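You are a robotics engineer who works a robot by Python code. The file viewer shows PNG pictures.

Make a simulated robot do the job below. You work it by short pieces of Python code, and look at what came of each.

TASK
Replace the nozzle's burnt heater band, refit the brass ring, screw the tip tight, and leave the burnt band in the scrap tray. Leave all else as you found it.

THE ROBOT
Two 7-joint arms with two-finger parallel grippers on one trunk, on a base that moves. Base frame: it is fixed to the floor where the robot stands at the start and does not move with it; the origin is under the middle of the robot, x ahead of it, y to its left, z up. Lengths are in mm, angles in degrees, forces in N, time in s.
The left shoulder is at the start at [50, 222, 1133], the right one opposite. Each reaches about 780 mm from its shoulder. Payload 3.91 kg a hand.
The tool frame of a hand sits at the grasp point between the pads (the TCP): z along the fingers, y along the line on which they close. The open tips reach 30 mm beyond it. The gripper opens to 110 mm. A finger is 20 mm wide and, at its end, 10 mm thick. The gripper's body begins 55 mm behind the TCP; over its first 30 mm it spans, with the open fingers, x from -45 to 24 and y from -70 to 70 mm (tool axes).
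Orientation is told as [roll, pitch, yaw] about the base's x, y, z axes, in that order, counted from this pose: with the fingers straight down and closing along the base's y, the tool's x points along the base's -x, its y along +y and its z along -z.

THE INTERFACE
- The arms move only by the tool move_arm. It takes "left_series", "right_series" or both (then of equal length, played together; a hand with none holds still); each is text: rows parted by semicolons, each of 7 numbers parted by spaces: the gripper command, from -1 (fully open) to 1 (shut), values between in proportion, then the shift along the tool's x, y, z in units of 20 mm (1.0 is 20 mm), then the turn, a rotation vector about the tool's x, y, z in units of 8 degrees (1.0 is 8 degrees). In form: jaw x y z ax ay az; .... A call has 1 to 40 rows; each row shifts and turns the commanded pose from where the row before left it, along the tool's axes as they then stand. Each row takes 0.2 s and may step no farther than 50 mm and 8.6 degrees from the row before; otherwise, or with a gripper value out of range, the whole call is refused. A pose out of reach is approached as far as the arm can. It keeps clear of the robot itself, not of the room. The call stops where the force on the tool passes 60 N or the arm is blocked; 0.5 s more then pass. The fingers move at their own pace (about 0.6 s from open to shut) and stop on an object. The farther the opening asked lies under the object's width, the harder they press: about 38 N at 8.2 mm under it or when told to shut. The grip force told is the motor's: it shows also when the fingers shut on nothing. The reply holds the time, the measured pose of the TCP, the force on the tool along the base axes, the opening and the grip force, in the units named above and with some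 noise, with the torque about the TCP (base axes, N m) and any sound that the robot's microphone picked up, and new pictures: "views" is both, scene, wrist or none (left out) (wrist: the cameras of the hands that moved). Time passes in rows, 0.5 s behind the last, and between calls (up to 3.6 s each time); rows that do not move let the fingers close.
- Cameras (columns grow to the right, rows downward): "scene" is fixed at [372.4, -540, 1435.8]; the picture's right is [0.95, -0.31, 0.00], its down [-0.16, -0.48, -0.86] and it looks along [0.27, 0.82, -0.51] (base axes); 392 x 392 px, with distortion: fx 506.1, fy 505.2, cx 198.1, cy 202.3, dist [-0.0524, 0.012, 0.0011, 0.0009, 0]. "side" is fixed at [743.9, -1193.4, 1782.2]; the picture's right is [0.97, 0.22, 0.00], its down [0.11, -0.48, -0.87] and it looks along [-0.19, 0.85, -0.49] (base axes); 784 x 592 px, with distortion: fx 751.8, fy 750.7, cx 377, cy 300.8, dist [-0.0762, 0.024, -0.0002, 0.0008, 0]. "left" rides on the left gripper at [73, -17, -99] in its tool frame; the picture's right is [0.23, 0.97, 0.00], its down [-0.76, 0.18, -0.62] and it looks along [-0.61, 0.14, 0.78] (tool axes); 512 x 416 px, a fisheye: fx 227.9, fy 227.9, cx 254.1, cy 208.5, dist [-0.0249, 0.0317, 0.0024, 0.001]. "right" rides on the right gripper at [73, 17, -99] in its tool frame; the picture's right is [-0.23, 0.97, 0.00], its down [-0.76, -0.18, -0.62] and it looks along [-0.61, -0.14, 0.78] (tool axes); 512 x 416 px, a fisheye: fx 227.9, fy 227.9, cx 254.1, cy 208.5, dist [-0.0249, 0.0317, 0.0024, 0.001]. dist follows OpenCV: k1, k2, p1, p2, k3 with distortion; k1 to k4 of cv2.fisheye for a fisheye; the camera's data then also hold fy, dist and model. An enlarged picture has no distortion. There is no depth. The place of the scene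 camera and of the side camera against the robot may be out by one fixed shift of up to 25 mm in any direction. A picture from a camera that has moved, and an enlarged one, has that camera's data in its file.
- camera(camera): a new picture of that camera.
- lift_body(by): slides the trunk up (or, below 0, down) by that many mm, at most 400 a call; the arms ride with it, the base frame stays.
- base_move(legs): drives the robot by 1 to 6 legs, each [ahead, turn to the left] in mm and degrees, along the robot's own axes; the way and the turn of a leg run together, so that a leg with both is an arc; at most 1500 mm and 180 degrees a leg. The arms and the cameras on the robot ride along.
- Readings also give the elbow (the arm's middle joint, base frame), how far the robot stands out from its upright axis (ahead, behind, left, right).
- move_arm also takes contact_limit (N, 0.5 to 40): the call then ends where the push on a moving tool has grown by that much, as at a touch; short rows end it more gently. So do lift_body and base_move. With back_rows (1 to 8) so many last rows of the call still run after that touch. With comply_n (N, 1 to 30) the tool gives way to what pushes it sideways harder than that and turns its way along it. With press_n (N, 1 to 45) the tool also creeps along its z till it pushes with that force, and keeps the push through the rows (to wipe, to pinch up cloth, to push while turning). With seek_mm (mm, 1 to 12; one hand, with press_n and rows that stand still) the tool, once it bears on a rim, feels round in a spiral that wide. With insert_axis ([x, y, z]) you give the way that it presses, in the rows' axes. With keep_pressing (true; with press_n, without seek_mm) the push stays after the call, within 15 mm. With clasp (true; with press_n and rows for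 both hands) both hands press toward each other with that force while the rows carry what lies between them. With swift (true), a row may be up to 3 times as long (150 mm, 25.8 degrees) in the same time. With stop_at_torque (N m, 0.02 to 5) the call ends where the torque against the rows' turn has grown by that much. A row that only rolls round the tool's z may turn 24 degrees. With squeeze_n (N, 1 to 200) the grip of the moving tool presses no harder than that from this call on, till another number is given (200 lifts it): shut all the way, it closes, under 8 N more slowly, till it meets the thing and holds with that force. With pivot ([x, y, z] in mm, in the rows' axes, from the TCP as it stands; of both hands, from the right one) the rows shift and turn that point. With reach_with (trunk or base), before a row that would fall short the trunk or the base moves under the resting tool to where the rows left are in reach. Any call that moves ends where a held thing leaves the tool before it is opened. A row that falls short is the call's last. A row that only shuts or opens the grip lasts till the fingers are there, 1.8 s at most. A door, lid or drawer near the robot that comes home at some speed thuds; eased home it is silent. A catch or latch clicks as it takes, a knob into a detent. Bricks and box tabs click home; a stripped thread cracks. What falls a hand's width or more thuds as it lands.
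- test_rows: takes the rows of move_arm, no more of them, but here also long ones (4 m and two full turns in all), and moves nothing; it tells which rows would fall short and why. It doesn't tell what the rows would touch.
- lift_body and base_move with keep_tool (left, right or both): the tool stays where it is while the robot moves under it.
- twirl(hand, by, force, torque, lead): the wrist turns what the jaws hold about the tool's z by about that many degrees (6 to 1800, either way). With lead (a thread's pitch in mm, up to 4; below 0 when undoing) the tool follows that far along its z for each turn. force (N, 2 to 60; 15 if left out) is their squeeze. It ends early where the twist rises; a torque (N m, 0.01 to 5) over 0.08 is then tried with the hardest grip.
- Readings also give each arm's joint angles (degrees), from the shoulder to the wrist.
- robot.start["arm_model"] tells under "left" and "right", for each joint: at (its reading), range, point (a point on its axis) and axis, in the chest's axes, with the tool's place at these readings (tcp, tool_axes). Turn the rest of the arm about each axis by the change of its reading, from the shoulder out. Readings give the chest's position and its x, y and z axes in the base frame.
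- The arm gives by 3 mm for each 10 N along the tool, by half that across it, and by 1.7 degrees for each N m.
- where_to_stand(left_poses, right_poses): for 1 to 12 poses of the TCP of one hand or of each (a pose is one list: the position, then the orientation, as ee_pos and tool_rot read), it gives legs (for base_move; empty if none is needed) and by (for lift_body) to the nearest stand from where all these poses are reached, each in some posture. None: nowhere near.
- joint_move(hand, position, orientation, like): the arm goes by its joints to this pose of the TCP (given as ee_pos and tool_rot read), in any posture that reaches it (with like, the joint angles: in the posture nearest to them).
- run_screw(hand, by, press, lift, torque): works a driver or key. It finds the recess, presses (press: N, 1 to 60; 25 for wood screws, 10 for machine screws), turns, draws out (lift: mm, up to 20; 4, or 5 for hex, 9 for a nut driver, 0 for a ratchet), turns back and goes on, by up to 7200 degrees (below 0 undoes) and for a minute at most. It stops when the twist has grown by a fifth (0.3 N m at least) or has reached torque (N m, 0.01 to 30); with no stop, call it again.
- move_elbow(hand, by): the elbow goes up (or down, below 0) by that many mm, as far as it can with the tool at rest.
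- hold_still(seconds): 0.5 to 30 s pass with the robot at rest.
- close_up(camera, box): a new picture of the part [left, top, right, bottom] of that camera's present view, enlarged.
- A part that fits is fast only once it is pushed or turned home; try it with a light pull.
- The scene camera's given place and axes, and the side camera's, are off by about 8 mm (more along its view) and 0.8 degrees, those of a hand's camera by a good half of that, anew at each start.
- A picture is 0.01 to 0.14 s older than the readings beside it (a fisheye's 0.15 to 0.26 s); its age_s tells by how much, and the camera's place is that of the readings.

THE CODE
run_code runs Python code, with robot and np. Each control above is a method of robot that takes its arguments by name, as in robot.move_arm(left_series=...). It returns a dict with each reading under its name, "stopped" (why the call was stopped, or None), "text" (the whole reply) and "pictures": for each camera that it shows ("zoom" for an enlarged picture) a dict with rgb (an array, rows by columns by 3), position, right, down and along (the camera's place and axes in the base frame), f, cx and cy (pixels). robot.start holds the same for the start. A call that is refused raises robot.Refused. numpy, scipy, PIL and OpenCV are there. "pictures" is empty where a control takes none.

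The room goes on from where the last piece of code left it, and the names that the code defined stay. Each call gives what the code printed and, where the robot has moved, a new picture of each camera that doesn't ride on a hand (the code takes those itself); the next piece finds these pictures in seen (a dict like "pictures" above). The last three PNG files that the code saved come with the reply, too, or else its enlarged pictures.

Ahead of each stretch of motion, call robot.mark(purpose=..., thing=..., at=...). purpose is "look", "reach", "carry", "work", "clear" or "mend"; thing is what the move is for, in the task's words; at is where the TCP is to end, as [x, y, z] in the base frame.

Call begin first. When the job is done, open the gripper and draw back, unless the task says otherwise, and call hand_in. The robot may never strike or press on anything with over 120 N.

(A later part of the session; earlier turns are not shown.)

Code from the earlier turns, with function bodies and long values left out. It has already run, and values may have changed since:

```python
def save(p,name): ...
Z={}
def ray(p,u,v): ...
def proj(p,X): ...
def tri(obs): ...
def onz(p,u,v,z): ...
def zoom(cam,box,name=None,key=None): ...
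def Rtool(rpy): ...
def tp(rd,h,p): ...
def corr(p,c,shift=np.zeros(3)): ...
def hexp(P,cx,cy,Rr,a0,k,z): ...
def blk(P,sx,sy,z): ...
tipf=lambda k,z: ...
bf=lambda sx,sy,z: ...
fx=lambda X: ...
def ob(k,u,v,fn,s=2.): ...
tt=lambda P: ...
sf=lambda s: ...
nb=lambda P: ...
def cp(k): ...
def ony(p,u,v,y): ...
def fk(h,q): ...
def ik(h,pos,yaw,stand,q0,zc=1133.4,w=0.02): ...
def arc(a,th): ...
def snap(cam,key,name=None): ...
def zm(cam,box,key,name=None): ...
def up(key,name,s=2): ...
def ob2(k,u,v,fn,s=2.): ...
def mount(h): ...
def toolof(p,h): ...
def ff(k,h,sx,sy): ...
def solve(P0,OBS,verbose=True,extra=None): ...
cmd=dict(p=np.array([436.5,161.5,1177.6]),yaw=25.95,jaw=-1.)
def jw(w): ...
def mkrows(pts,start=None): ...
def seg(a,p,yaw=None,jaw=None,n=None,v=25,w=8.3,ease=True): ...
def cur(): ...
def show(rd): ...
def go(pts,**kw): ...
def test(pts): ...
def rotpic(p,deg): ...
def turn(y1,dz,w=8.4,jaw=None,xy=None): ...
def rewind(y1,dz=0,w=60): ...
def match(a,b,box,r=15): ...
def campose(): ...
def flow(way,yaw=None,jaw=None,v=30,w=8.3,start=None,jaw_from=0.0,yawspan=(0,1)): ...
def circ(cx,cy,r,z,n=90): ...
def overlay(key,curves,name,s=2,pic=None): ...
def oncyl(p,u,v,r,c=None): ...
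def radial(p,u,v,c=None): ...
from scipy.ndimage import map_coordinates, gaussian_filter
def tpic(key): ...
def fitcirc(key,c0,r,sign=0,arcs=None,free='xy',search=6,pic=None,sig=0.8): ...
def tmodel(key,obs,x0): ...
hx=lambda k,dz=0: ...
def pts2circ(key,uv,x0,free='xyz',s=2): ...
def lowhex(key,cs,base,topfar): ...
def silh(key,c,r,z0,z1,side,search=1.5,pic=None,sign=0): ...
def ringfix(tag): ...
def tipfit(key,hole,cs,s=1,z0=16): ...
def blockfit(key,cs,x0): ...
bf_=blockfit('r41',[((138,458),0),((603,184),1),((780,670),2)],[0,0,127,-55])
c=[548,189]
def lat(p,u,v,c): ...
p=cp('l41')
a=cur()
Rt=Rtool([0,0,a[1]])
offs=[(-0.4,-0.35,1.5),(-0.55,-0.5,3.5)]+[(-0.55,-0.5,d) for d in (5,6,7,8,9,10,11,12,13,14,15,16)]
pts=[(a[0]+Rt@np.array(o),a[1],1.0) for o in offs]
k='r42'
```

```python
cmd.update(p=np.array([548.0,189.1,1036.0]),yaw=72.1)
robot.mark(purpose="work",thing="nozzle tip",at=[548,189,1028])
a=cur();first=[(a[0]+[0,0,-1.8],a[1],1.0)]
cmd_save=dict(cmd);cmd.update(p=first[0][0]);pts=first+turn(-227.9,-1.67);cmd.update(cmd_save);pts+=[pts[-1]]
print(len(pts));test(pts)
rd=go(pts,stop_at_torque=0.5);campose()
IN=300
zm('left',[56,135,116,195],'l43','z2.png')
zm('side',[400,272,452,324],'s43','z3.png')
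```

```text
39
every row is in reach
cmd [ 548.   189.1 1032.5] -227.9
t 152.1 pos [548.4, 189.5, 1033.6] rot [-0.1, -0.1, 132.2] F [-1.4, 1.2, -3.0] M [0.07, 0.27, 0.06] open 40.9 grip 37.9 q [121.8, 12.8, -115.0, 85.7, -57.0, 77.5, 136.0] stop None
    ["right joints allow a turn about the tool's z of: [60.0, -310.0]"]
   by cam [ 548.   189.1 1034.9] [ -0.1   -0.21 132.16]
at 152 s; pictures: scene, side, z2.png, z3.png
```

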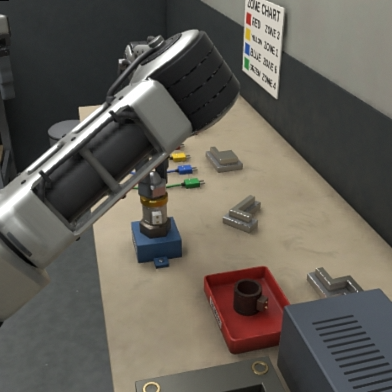

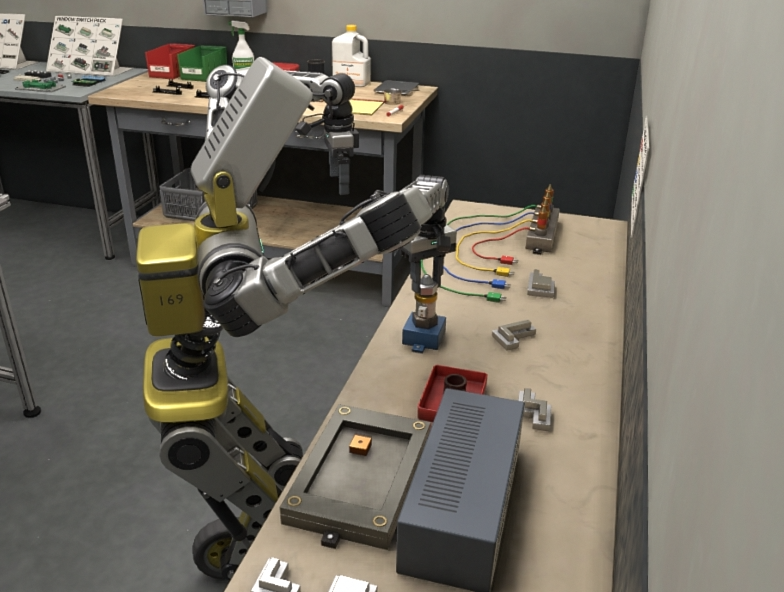

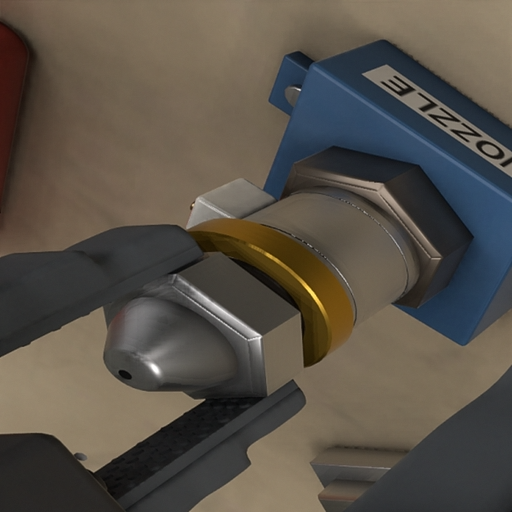

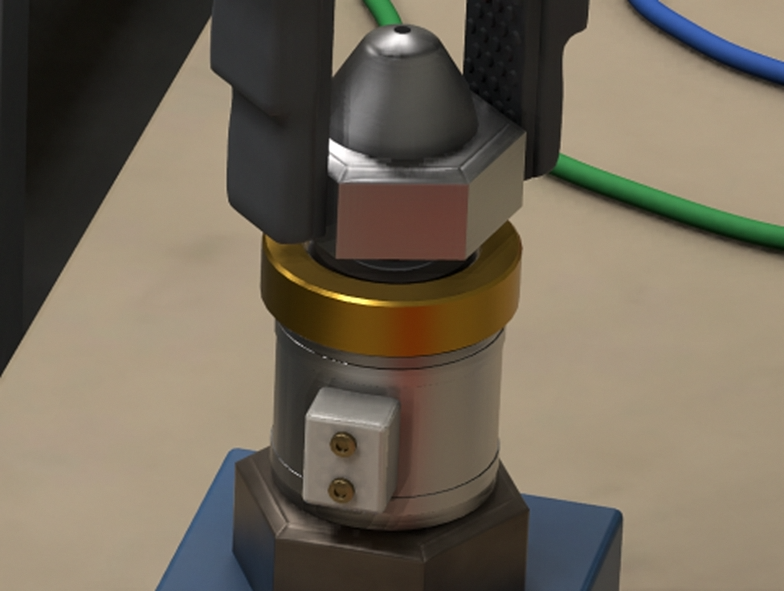

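```python
def grasp_z(tag):
    zm('right',[205,125,315,235],tag);m=match('r13_tip',tag,[228,348,272,388],r=30);print('   hole shift px',m);return m
for i in range(2):
    rd=go(rewind(72.1));m=grasp_z('g%d'%i)
    if rd['stopped'] or abs(rd['right_opening']-41)>1 or m[1]>6: break
    pts=turn(-227.9,-1.9);pts+=[pts[-1]]
    rd=go(pts,stop_at_torque=0.5)
    if rd['stopped']: break
    IN+=300
    zm('side',[400,272,452,324],'s44_%d'%i,'z%d.png'%(i+1))
    I=Z['s44_%d'%i]['rgb'].astype(float).mean(2)[15:80,385:420];print('hole row',15+np.unravel_index(np.argmin(gaussian_filter(I,2)),I.shape)[0])
print(IN)
```

```text
cmd [ 548.   189.1 1032.5] 72.1
t 156.9 pos [548.9, 188.1, 1033.6] rot [0.0, -0.3, 72.4] F [0.5, 0.1, 0.9] M [0.06, 0.2, 0.0] open 40.9 grip 38.1 q [101.3, 16.9, -87.3, 85.9, -79.6, 96.5, -156.5] stop None
    ["right joints allow a turn about the tool's z of: [360.0, -10.0]"]
   hole shift px (2.0, 8.5, 0.648)
300
at 157 s; pictures: scene, side, 265_zoom.png
```

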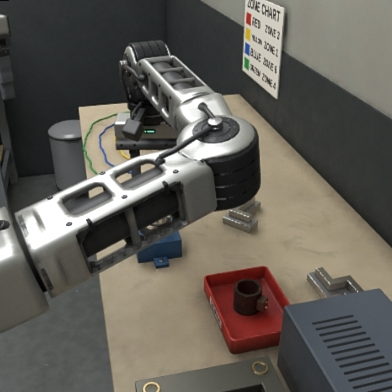

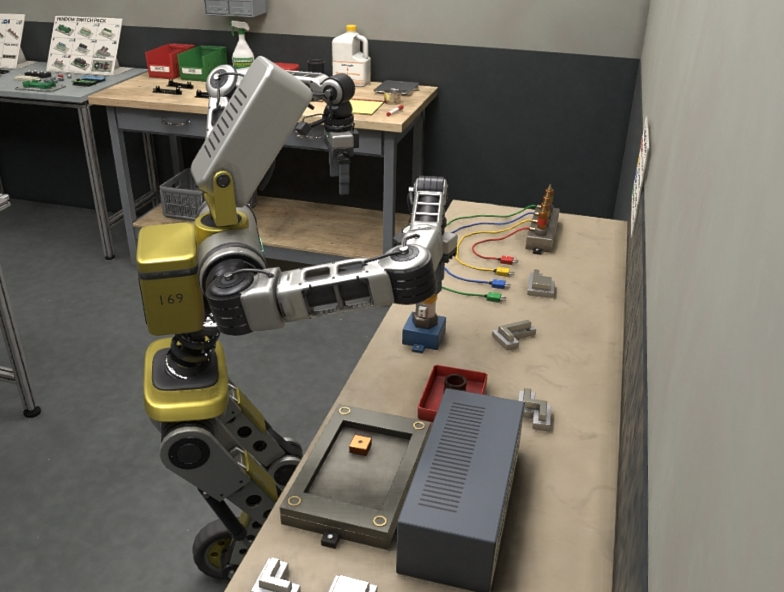

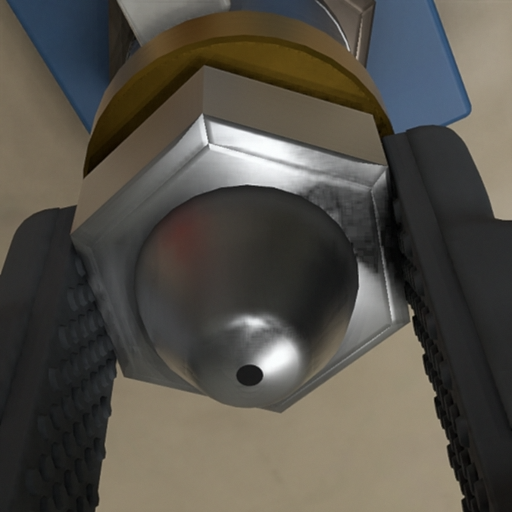

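```python
def stroke(tag,nm):
    global IN
    pts=turn(-227.9,-1.67);pts+=[pts[-1]]
    rd=go(pts,stop_at_torque=0.5)
    zm('side',[400,272,452,324],tag,nm)
    I=Z[tag]['rgb'].astype(float).mean(2)[15:80,392:412];print('hole row',15+np.unravel_index(np.argmin(gaussian_filter(I,2)),I.shape)[0])
    if not rd['stopped']: IN+=300
    return rd
rd=stroke('s44','z1.png')
if not rd['stopped']:
    rd=go(rewind(72.1,0.9));m=grasp_z('g1')
    if not rd['stopped'] and abs(rd['right_opening']-41)<1: rd=stroke('s45','z2.png')
print(IN)
```

```text
cmd [ 548.   189.1 1030.9] -227.9
t 165.1 pos [548.8, 189.4, 1032.1] rot [0.2, 0.0, 132.6] F [-1.1, -0.9, -4.3] M [0.19, 0.18, -0.04] open 40.9 grip 38.0 q [121.3, 13.0, -114.6, 85.8, -57.6, 77.8, 135.8] stop None
    ["right joints allow a turn about the tool's z of: [60.0, -310.0]"]
hole row 37
cmd [ 548.   189.1 1031.8] 72.1
t 170.9 pos [548.5, 188.9, 1038.8] rot [-0.2, -0.1, 72.7] F [0.7, 0.0, 3.3] M [-0.07, -0.05, 0.02] open 40.9 grip 38.3 q [101.9, 16.6, -87.0, 85.4, -79.2, 97.2, -156.9] stop None
    ["right joints allow a turn about the tool's z of: [360.0, -10.0]"]
   hole shift px (-0.5, -17.5, 0.652)
cmd [ 548.   189.1 1030.1] -227.9
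t 178.7 pos [548.4, 189.9, 1035.3] rot [-0.2, 0.0, 132.6] F [0.4, 0.3, 1.1] M [-0.01, -0.04, 0.01] open 40.9 grip 37.8 q [121.0, 13.3, -113.5, 85.7, -58.3, 78.7, 136.1] stop None
    ["right joints allow a turn about the tool's z of: [60.0, -310.0]"]
hole row 44
900
at 179 s; pictures: scene, side, z1.png, z2.png
```

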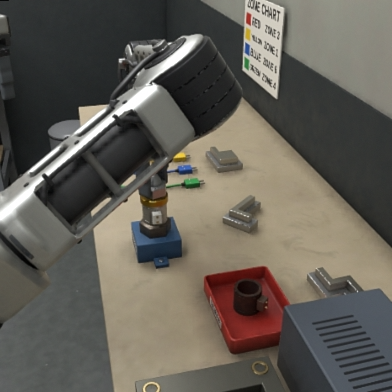

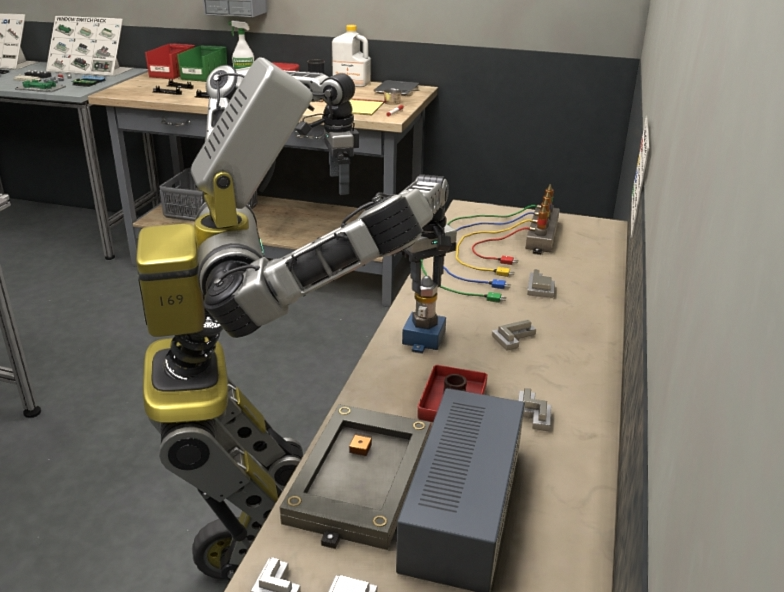

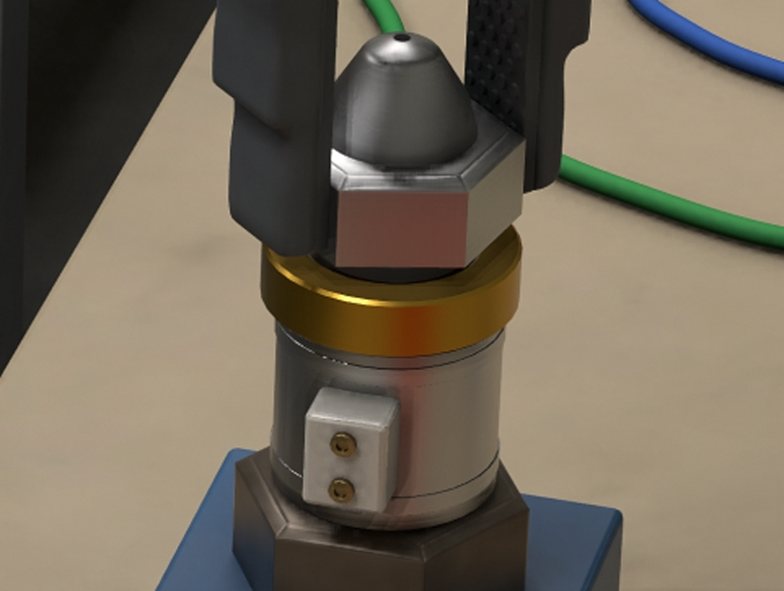

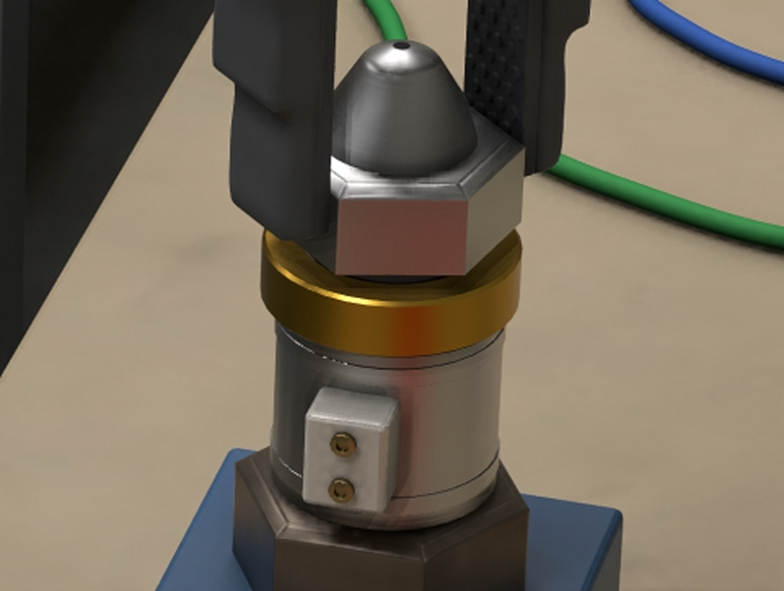

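```python
rd=go(rewind(72.1,-2.5));m=grasp_z('g2');campose()
if not rd['stopped'] and abs(rd['right_opening']-41)<1 and m[1]<9: rd=stroke('s46','z2.png')
print(IN)
```

```text
cmd [ 548.   189.1 1027.6] 72.1
t 183.4 pos [548.4, 188.9, 1032.8] rot [0.1, -0.4, 72.7] F [0.4, -0.6, 0.4] M [0.08, 0.2, 0.01] open 40.9 grip 38.3 q [101.4, 16.9, -87.1, 85.9, -79.5, 96.7, -156.8] stop None
    ["right joints allow a turn about the tool's z of: [360.0, -10.0]"]
   hole shift px (1.75, -1.5, 0.651)
   by cam [ 548.3  188.  1033.3] [-0.04 -0.24 72.66]
cmd [ 548.   189.1 1025.9] -227.9
t 191.7 pos [549.0, 189.2, 1030.5] rot [0.2, -0.1, 132.8] F [-0.7, 0.0, -4.6] M [0.22, 0.21, -0.04] open 40.9 grip 37.5 q [120.0, 13.6, -113.1, 85.9, -59.1, 78.6, 136.3] stop None
    ["right joints allow a turn about the tool's z of: [60.0, -310.0]"]
hole row 52
1200
at 192 s; pictures: scene, side, z2.png
```

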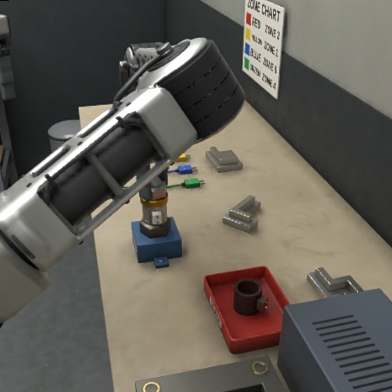

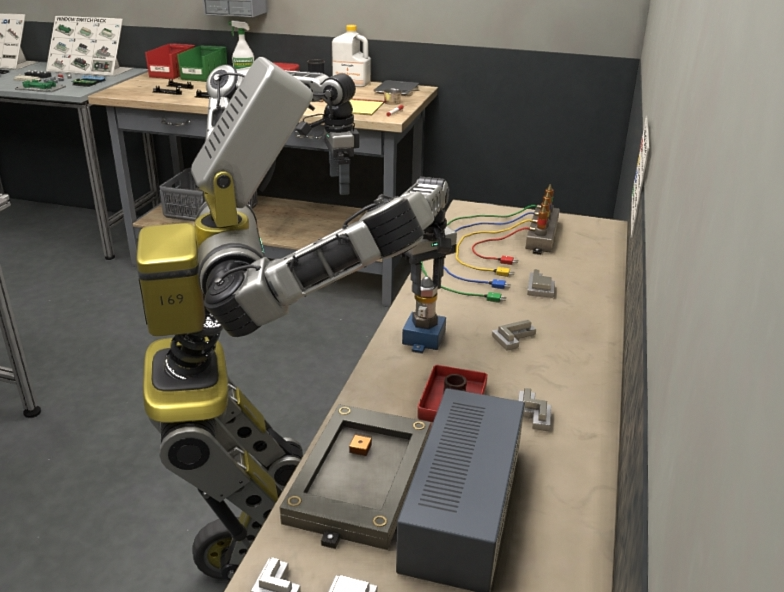

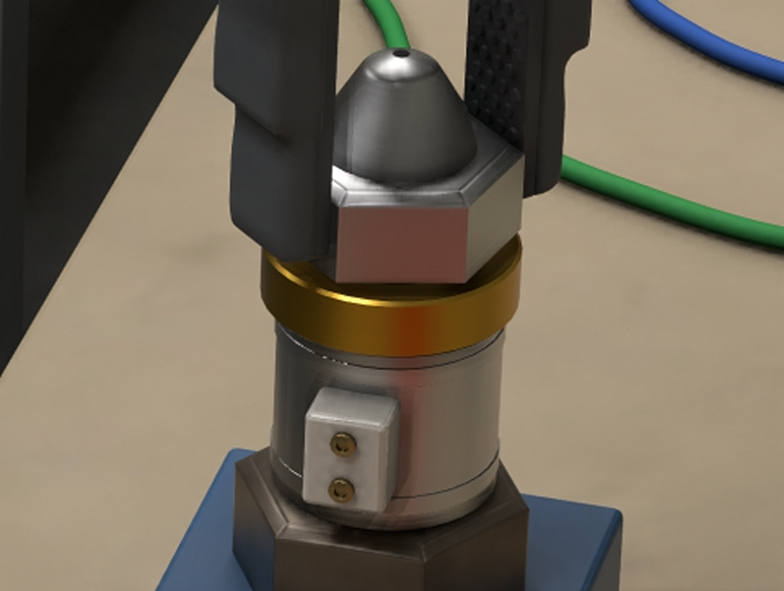

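```python
rd=go(rewind(72.1,-0.8));m=grasp_z('g3');campose()
if not rd['stopped'] and abs(rd['right_opening']-41)<1 and m[1]<4:
    pts=turn(-155,-1.5)[:-1]
    p,y,j=pts[-1]
    for i in range(1,13): pts.append((p+[0,0,-0.02*i],y-3*i,1.0))
    print(len(pts),pts[-1][1])
    rd=go(pts,stop_at_torque=0.3)
    zm('side',[400,272,452,324],'s47','z1.png')
```

```text
cmd [ 548.   189.1 1025.1] 72.1
t 197.4 pos [548.9, 188.7, 1034.1] rot [0.0, -0.2, 72.4] F [-0.1, 1.3, 3.9] M [0.0, -0.04, 0.05] open 40.9 grip 38.1 q [101.2, 16.7, -86.8, 85.7, -79.8, 97.0, -156.7] stop None
    ["right joints allow a turn about the tool's z of: [360.0, -10.0]"]
   hole shift px (-0.25, -20.5, 0.655)
   by cam [ 547.   189.2 1034.4] [-0.07 -0.26 72.51]
40 -186.94464285714284
cmd [ 548.   189.1 1023.4] -186.9
t 205.7 pos [548.1, 188.2, 1032.1] rot [0.0, 0.0, -176.2] F [0.5, 0.5, -0.7] M [0.03, 0.03, -0.18] open 40.9 grip 38.0 q [114.6, 15.3, -105.4, 85.7, -65.5, 84.0, 88.1] stop stopped in row 38 (right hand): the torque grew by the amount asked; the commanded pose is now the measured one
    ["right joints allow a turn about the tool's z of: [110.0, -260.0]", 'stopped in row 38 (right hand): the torque grew by the amount asked; the commanded pose is now the measured one']
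at 206 s; pictures: scene, side, z1.png
```

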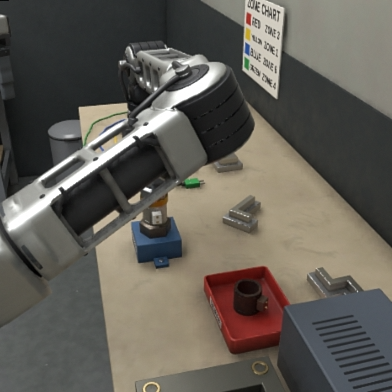

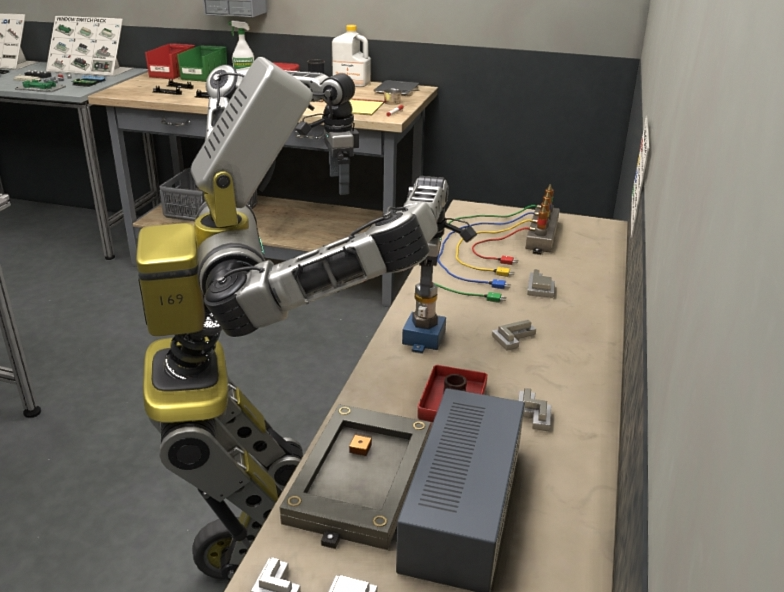

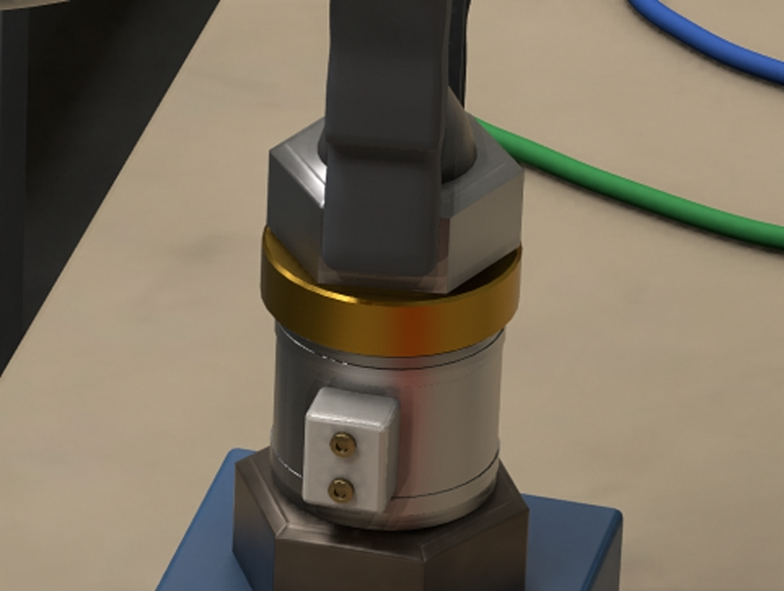

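```python
cmd.update(p=np.array([548.1,188.7,1032.1]),yaw=-176.2)
a=cur();pts=[(a[0]+[0,0,-0.006*i],a[1]-1.0*i,1.0) for i in range(1,11)];pts+=[pts[-1]]
rd=go(pts,stop_at_torque=1.0)
zm('side',[400,272,452,324],'s48','z1.png');m=grasp_z('g4');save(Z['g4'],'z2.png')
```

```text
cmd [ 548.1  188.7 1032. ] -186.2
t 210.4 pos [548.1, 188.3, 1032.1] rot [0.0, -0.2, 175.6] F [-0.4, -3.2, -0.1] M [-0.01, -0.03, 0.61] open 40.9 grip 37.5 q [115.2, 15.1, -106.2, 85.6, -64.9, 83.5, 96.0] stop None
    ["right joints allow a turn about the tool's z of: [100.0, -270.0]"]
   hole shift px (0.75, -21.25, 0.705)
at 210 s; pictures: scene, side, z1.png, z2.png
```

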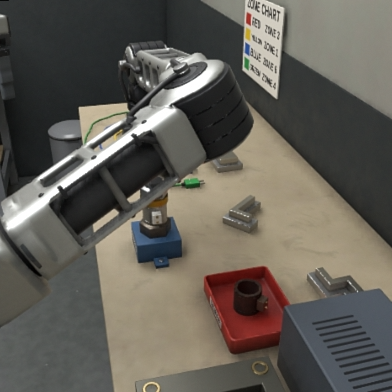

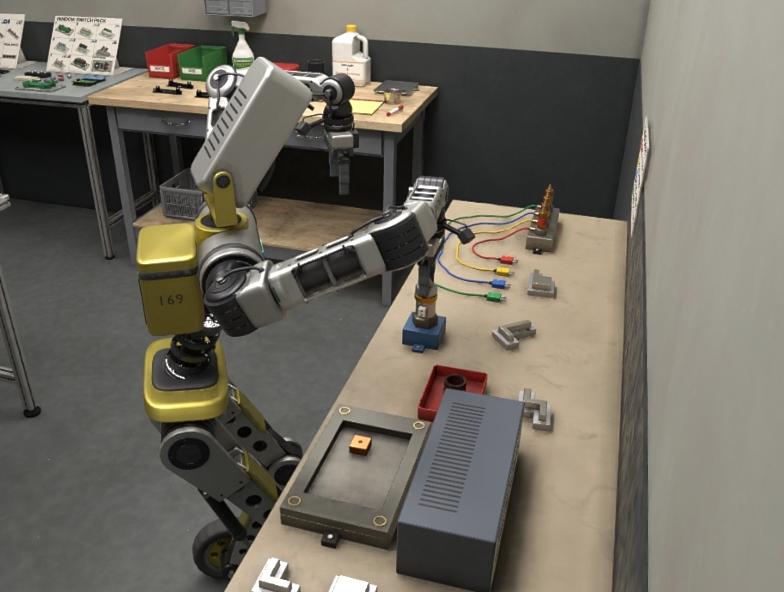

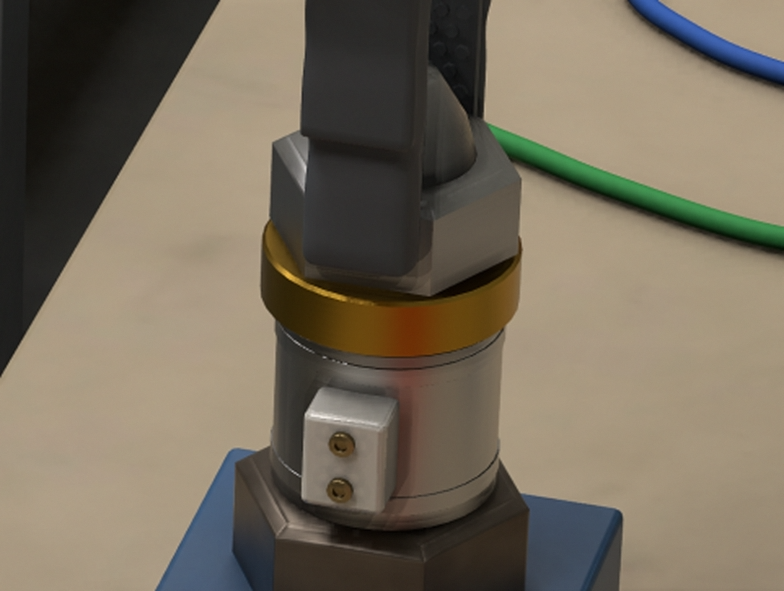

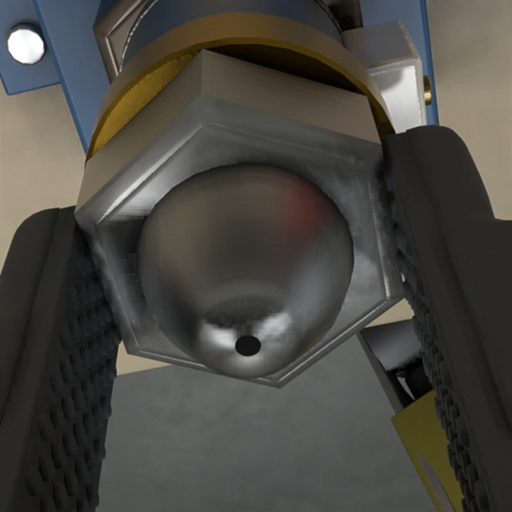

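```python
a=cur();pts=[(a[0]+[0,-0.06*i,0],a[1]-0.6*i,1.0) for i in range(1,6)];pts+=[pts[-1]]
rd=go(pts,stop_at_torque=0.35)
zm('side',[400,272,452,324],'s49','z1.png')
print(match('si_noz2','s49',[425,200,470,300]),match('si_noz2','s49',[264,130,300,220]))
```

```text
cmd [ 548.1  188.4 1032. ] -189.2
t 212.2 pos [548.0, 188.3, 1032.0] rot [0.0, -0.2, 174.0] F [-1.1, 0.5, -0.1] M [0.13, -0.19, -0.04] open 40.9 grip 37.7 q [115.3, 15.1, -106.3, 85.7, -64.8, 83.4, 97.6] stop stopped in row 4 (right hand): the torque grew by the amount asked; the commanded pose is now the measured one
    ["right joints allow a turn about the tool's z of: [100.0, -270.0]", 'stopped in row 4 (right hand): the torque grew by the amount asked; the commanded pose is now the measured one']
(15.0, -5.75, 0.596) (0.5, 0.0, 0.98)
at 212 s; pictures: scene, side, z1.png
```

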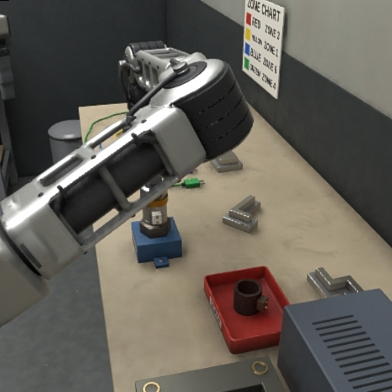

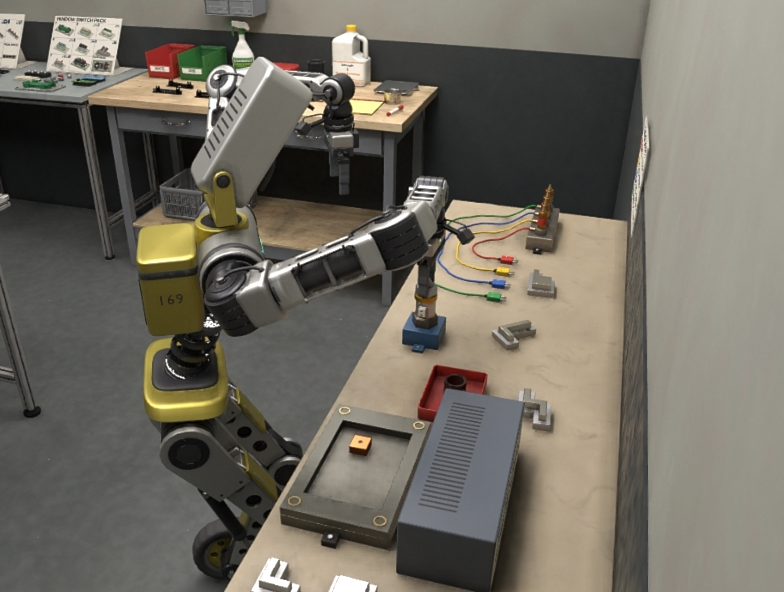

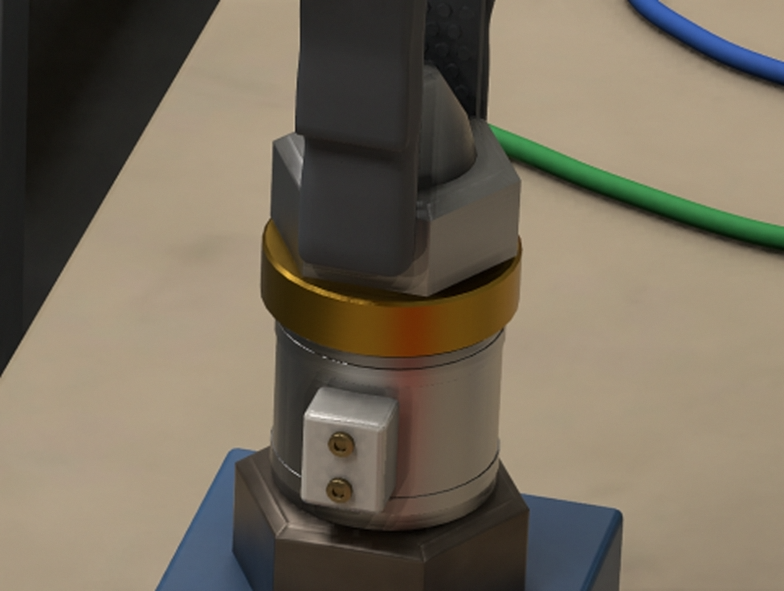

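```python
cmd.update(p=np.array([548.0,188.4,1032.0]),yaw=-186.0)
robot.mark(purpose="clear",thing="nozzle tip",at=[470,175,1135])
pts=[(cur()[0],-186.0,-1.0)];st_=(cur()[0],-186.0,-1.0)
pts+=flow([[546,188,1075],[515,183,1118],[470,175,1135]],start=st_);pts+=[pts[-1]]
test(pts)
rd=go(pts)
zm('side',[400,272,452,324],'s50','z1.png')
zm('scene',[115,165,345,365],'c50','z2.png')
zm('left',[0,90,140,230],'l50','z3.png')
print(match('si_noz2','s50',[385,45,420,80]),match('si_noz2','s50',[410,195,450,300]))
```

```text
every row is in reach
cmd [ 470.  175. 1135.] -186.0
t 214.7 pos [470.8, 175.8, 1136.0] rot [0.0, -0.1, 173.9] F [0.3, 0.1, -0.6] M [0.0, -0.01, -0.01] open 110.4 grip 0.0 q [127.1, 14.6, -97.2, 91.1, -54.2, 92.3, 106.9] stop None
    ["right joints allow a turn about the tool's z of: [100.0, -290.0]"]
(0.0, 0.25, 0.999) (-1.75, 0.25, 0.983)
at 215 s; pictures: scene, side, z1.png, z2.png, z3.png
```

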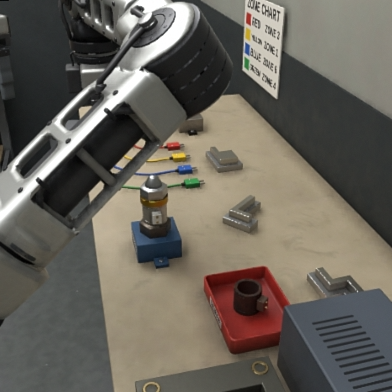

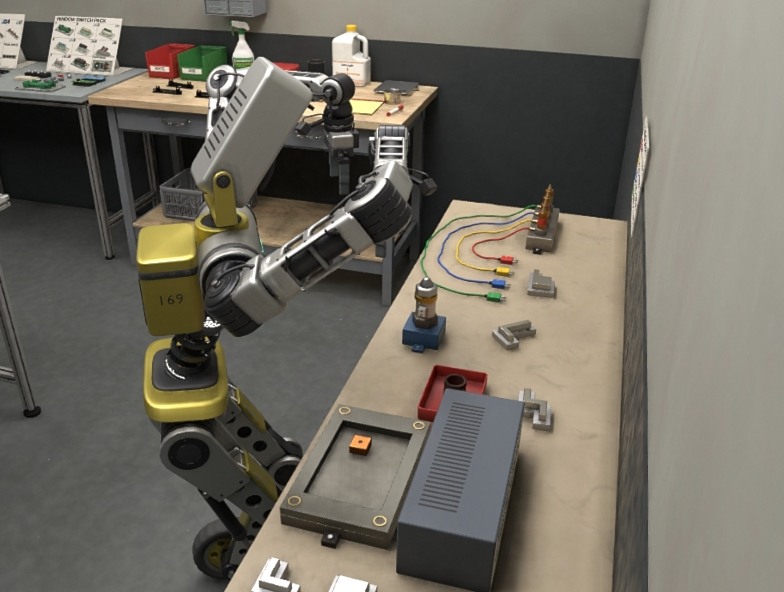

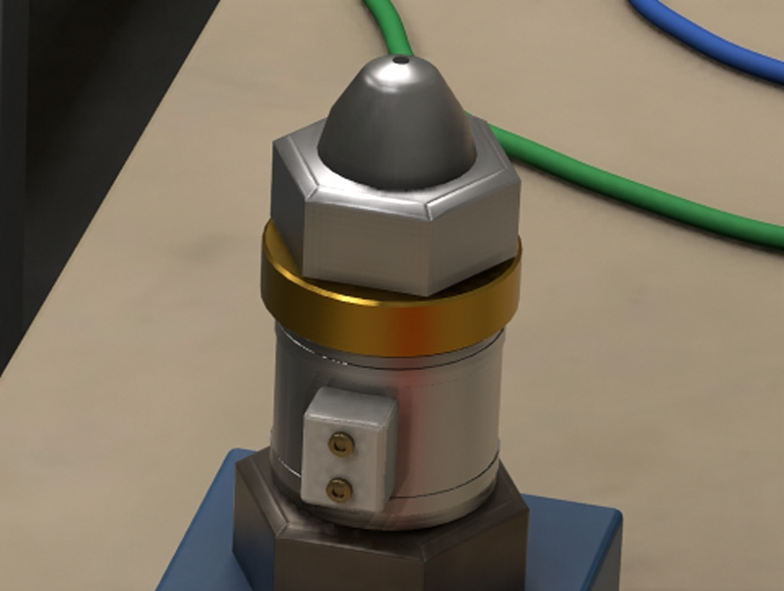

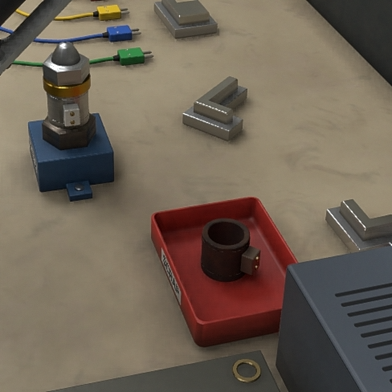

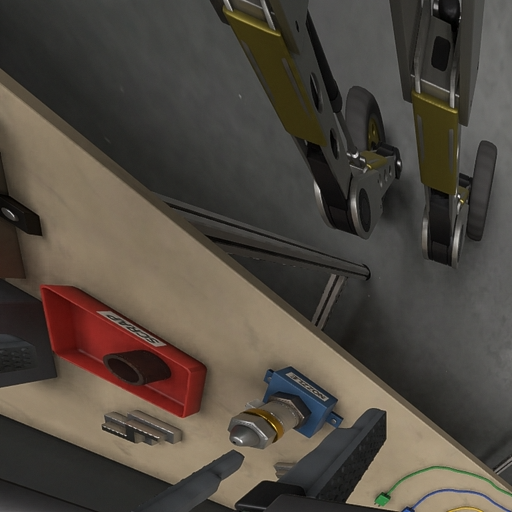

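Request:
hand_in()

```text
Handed in.
```

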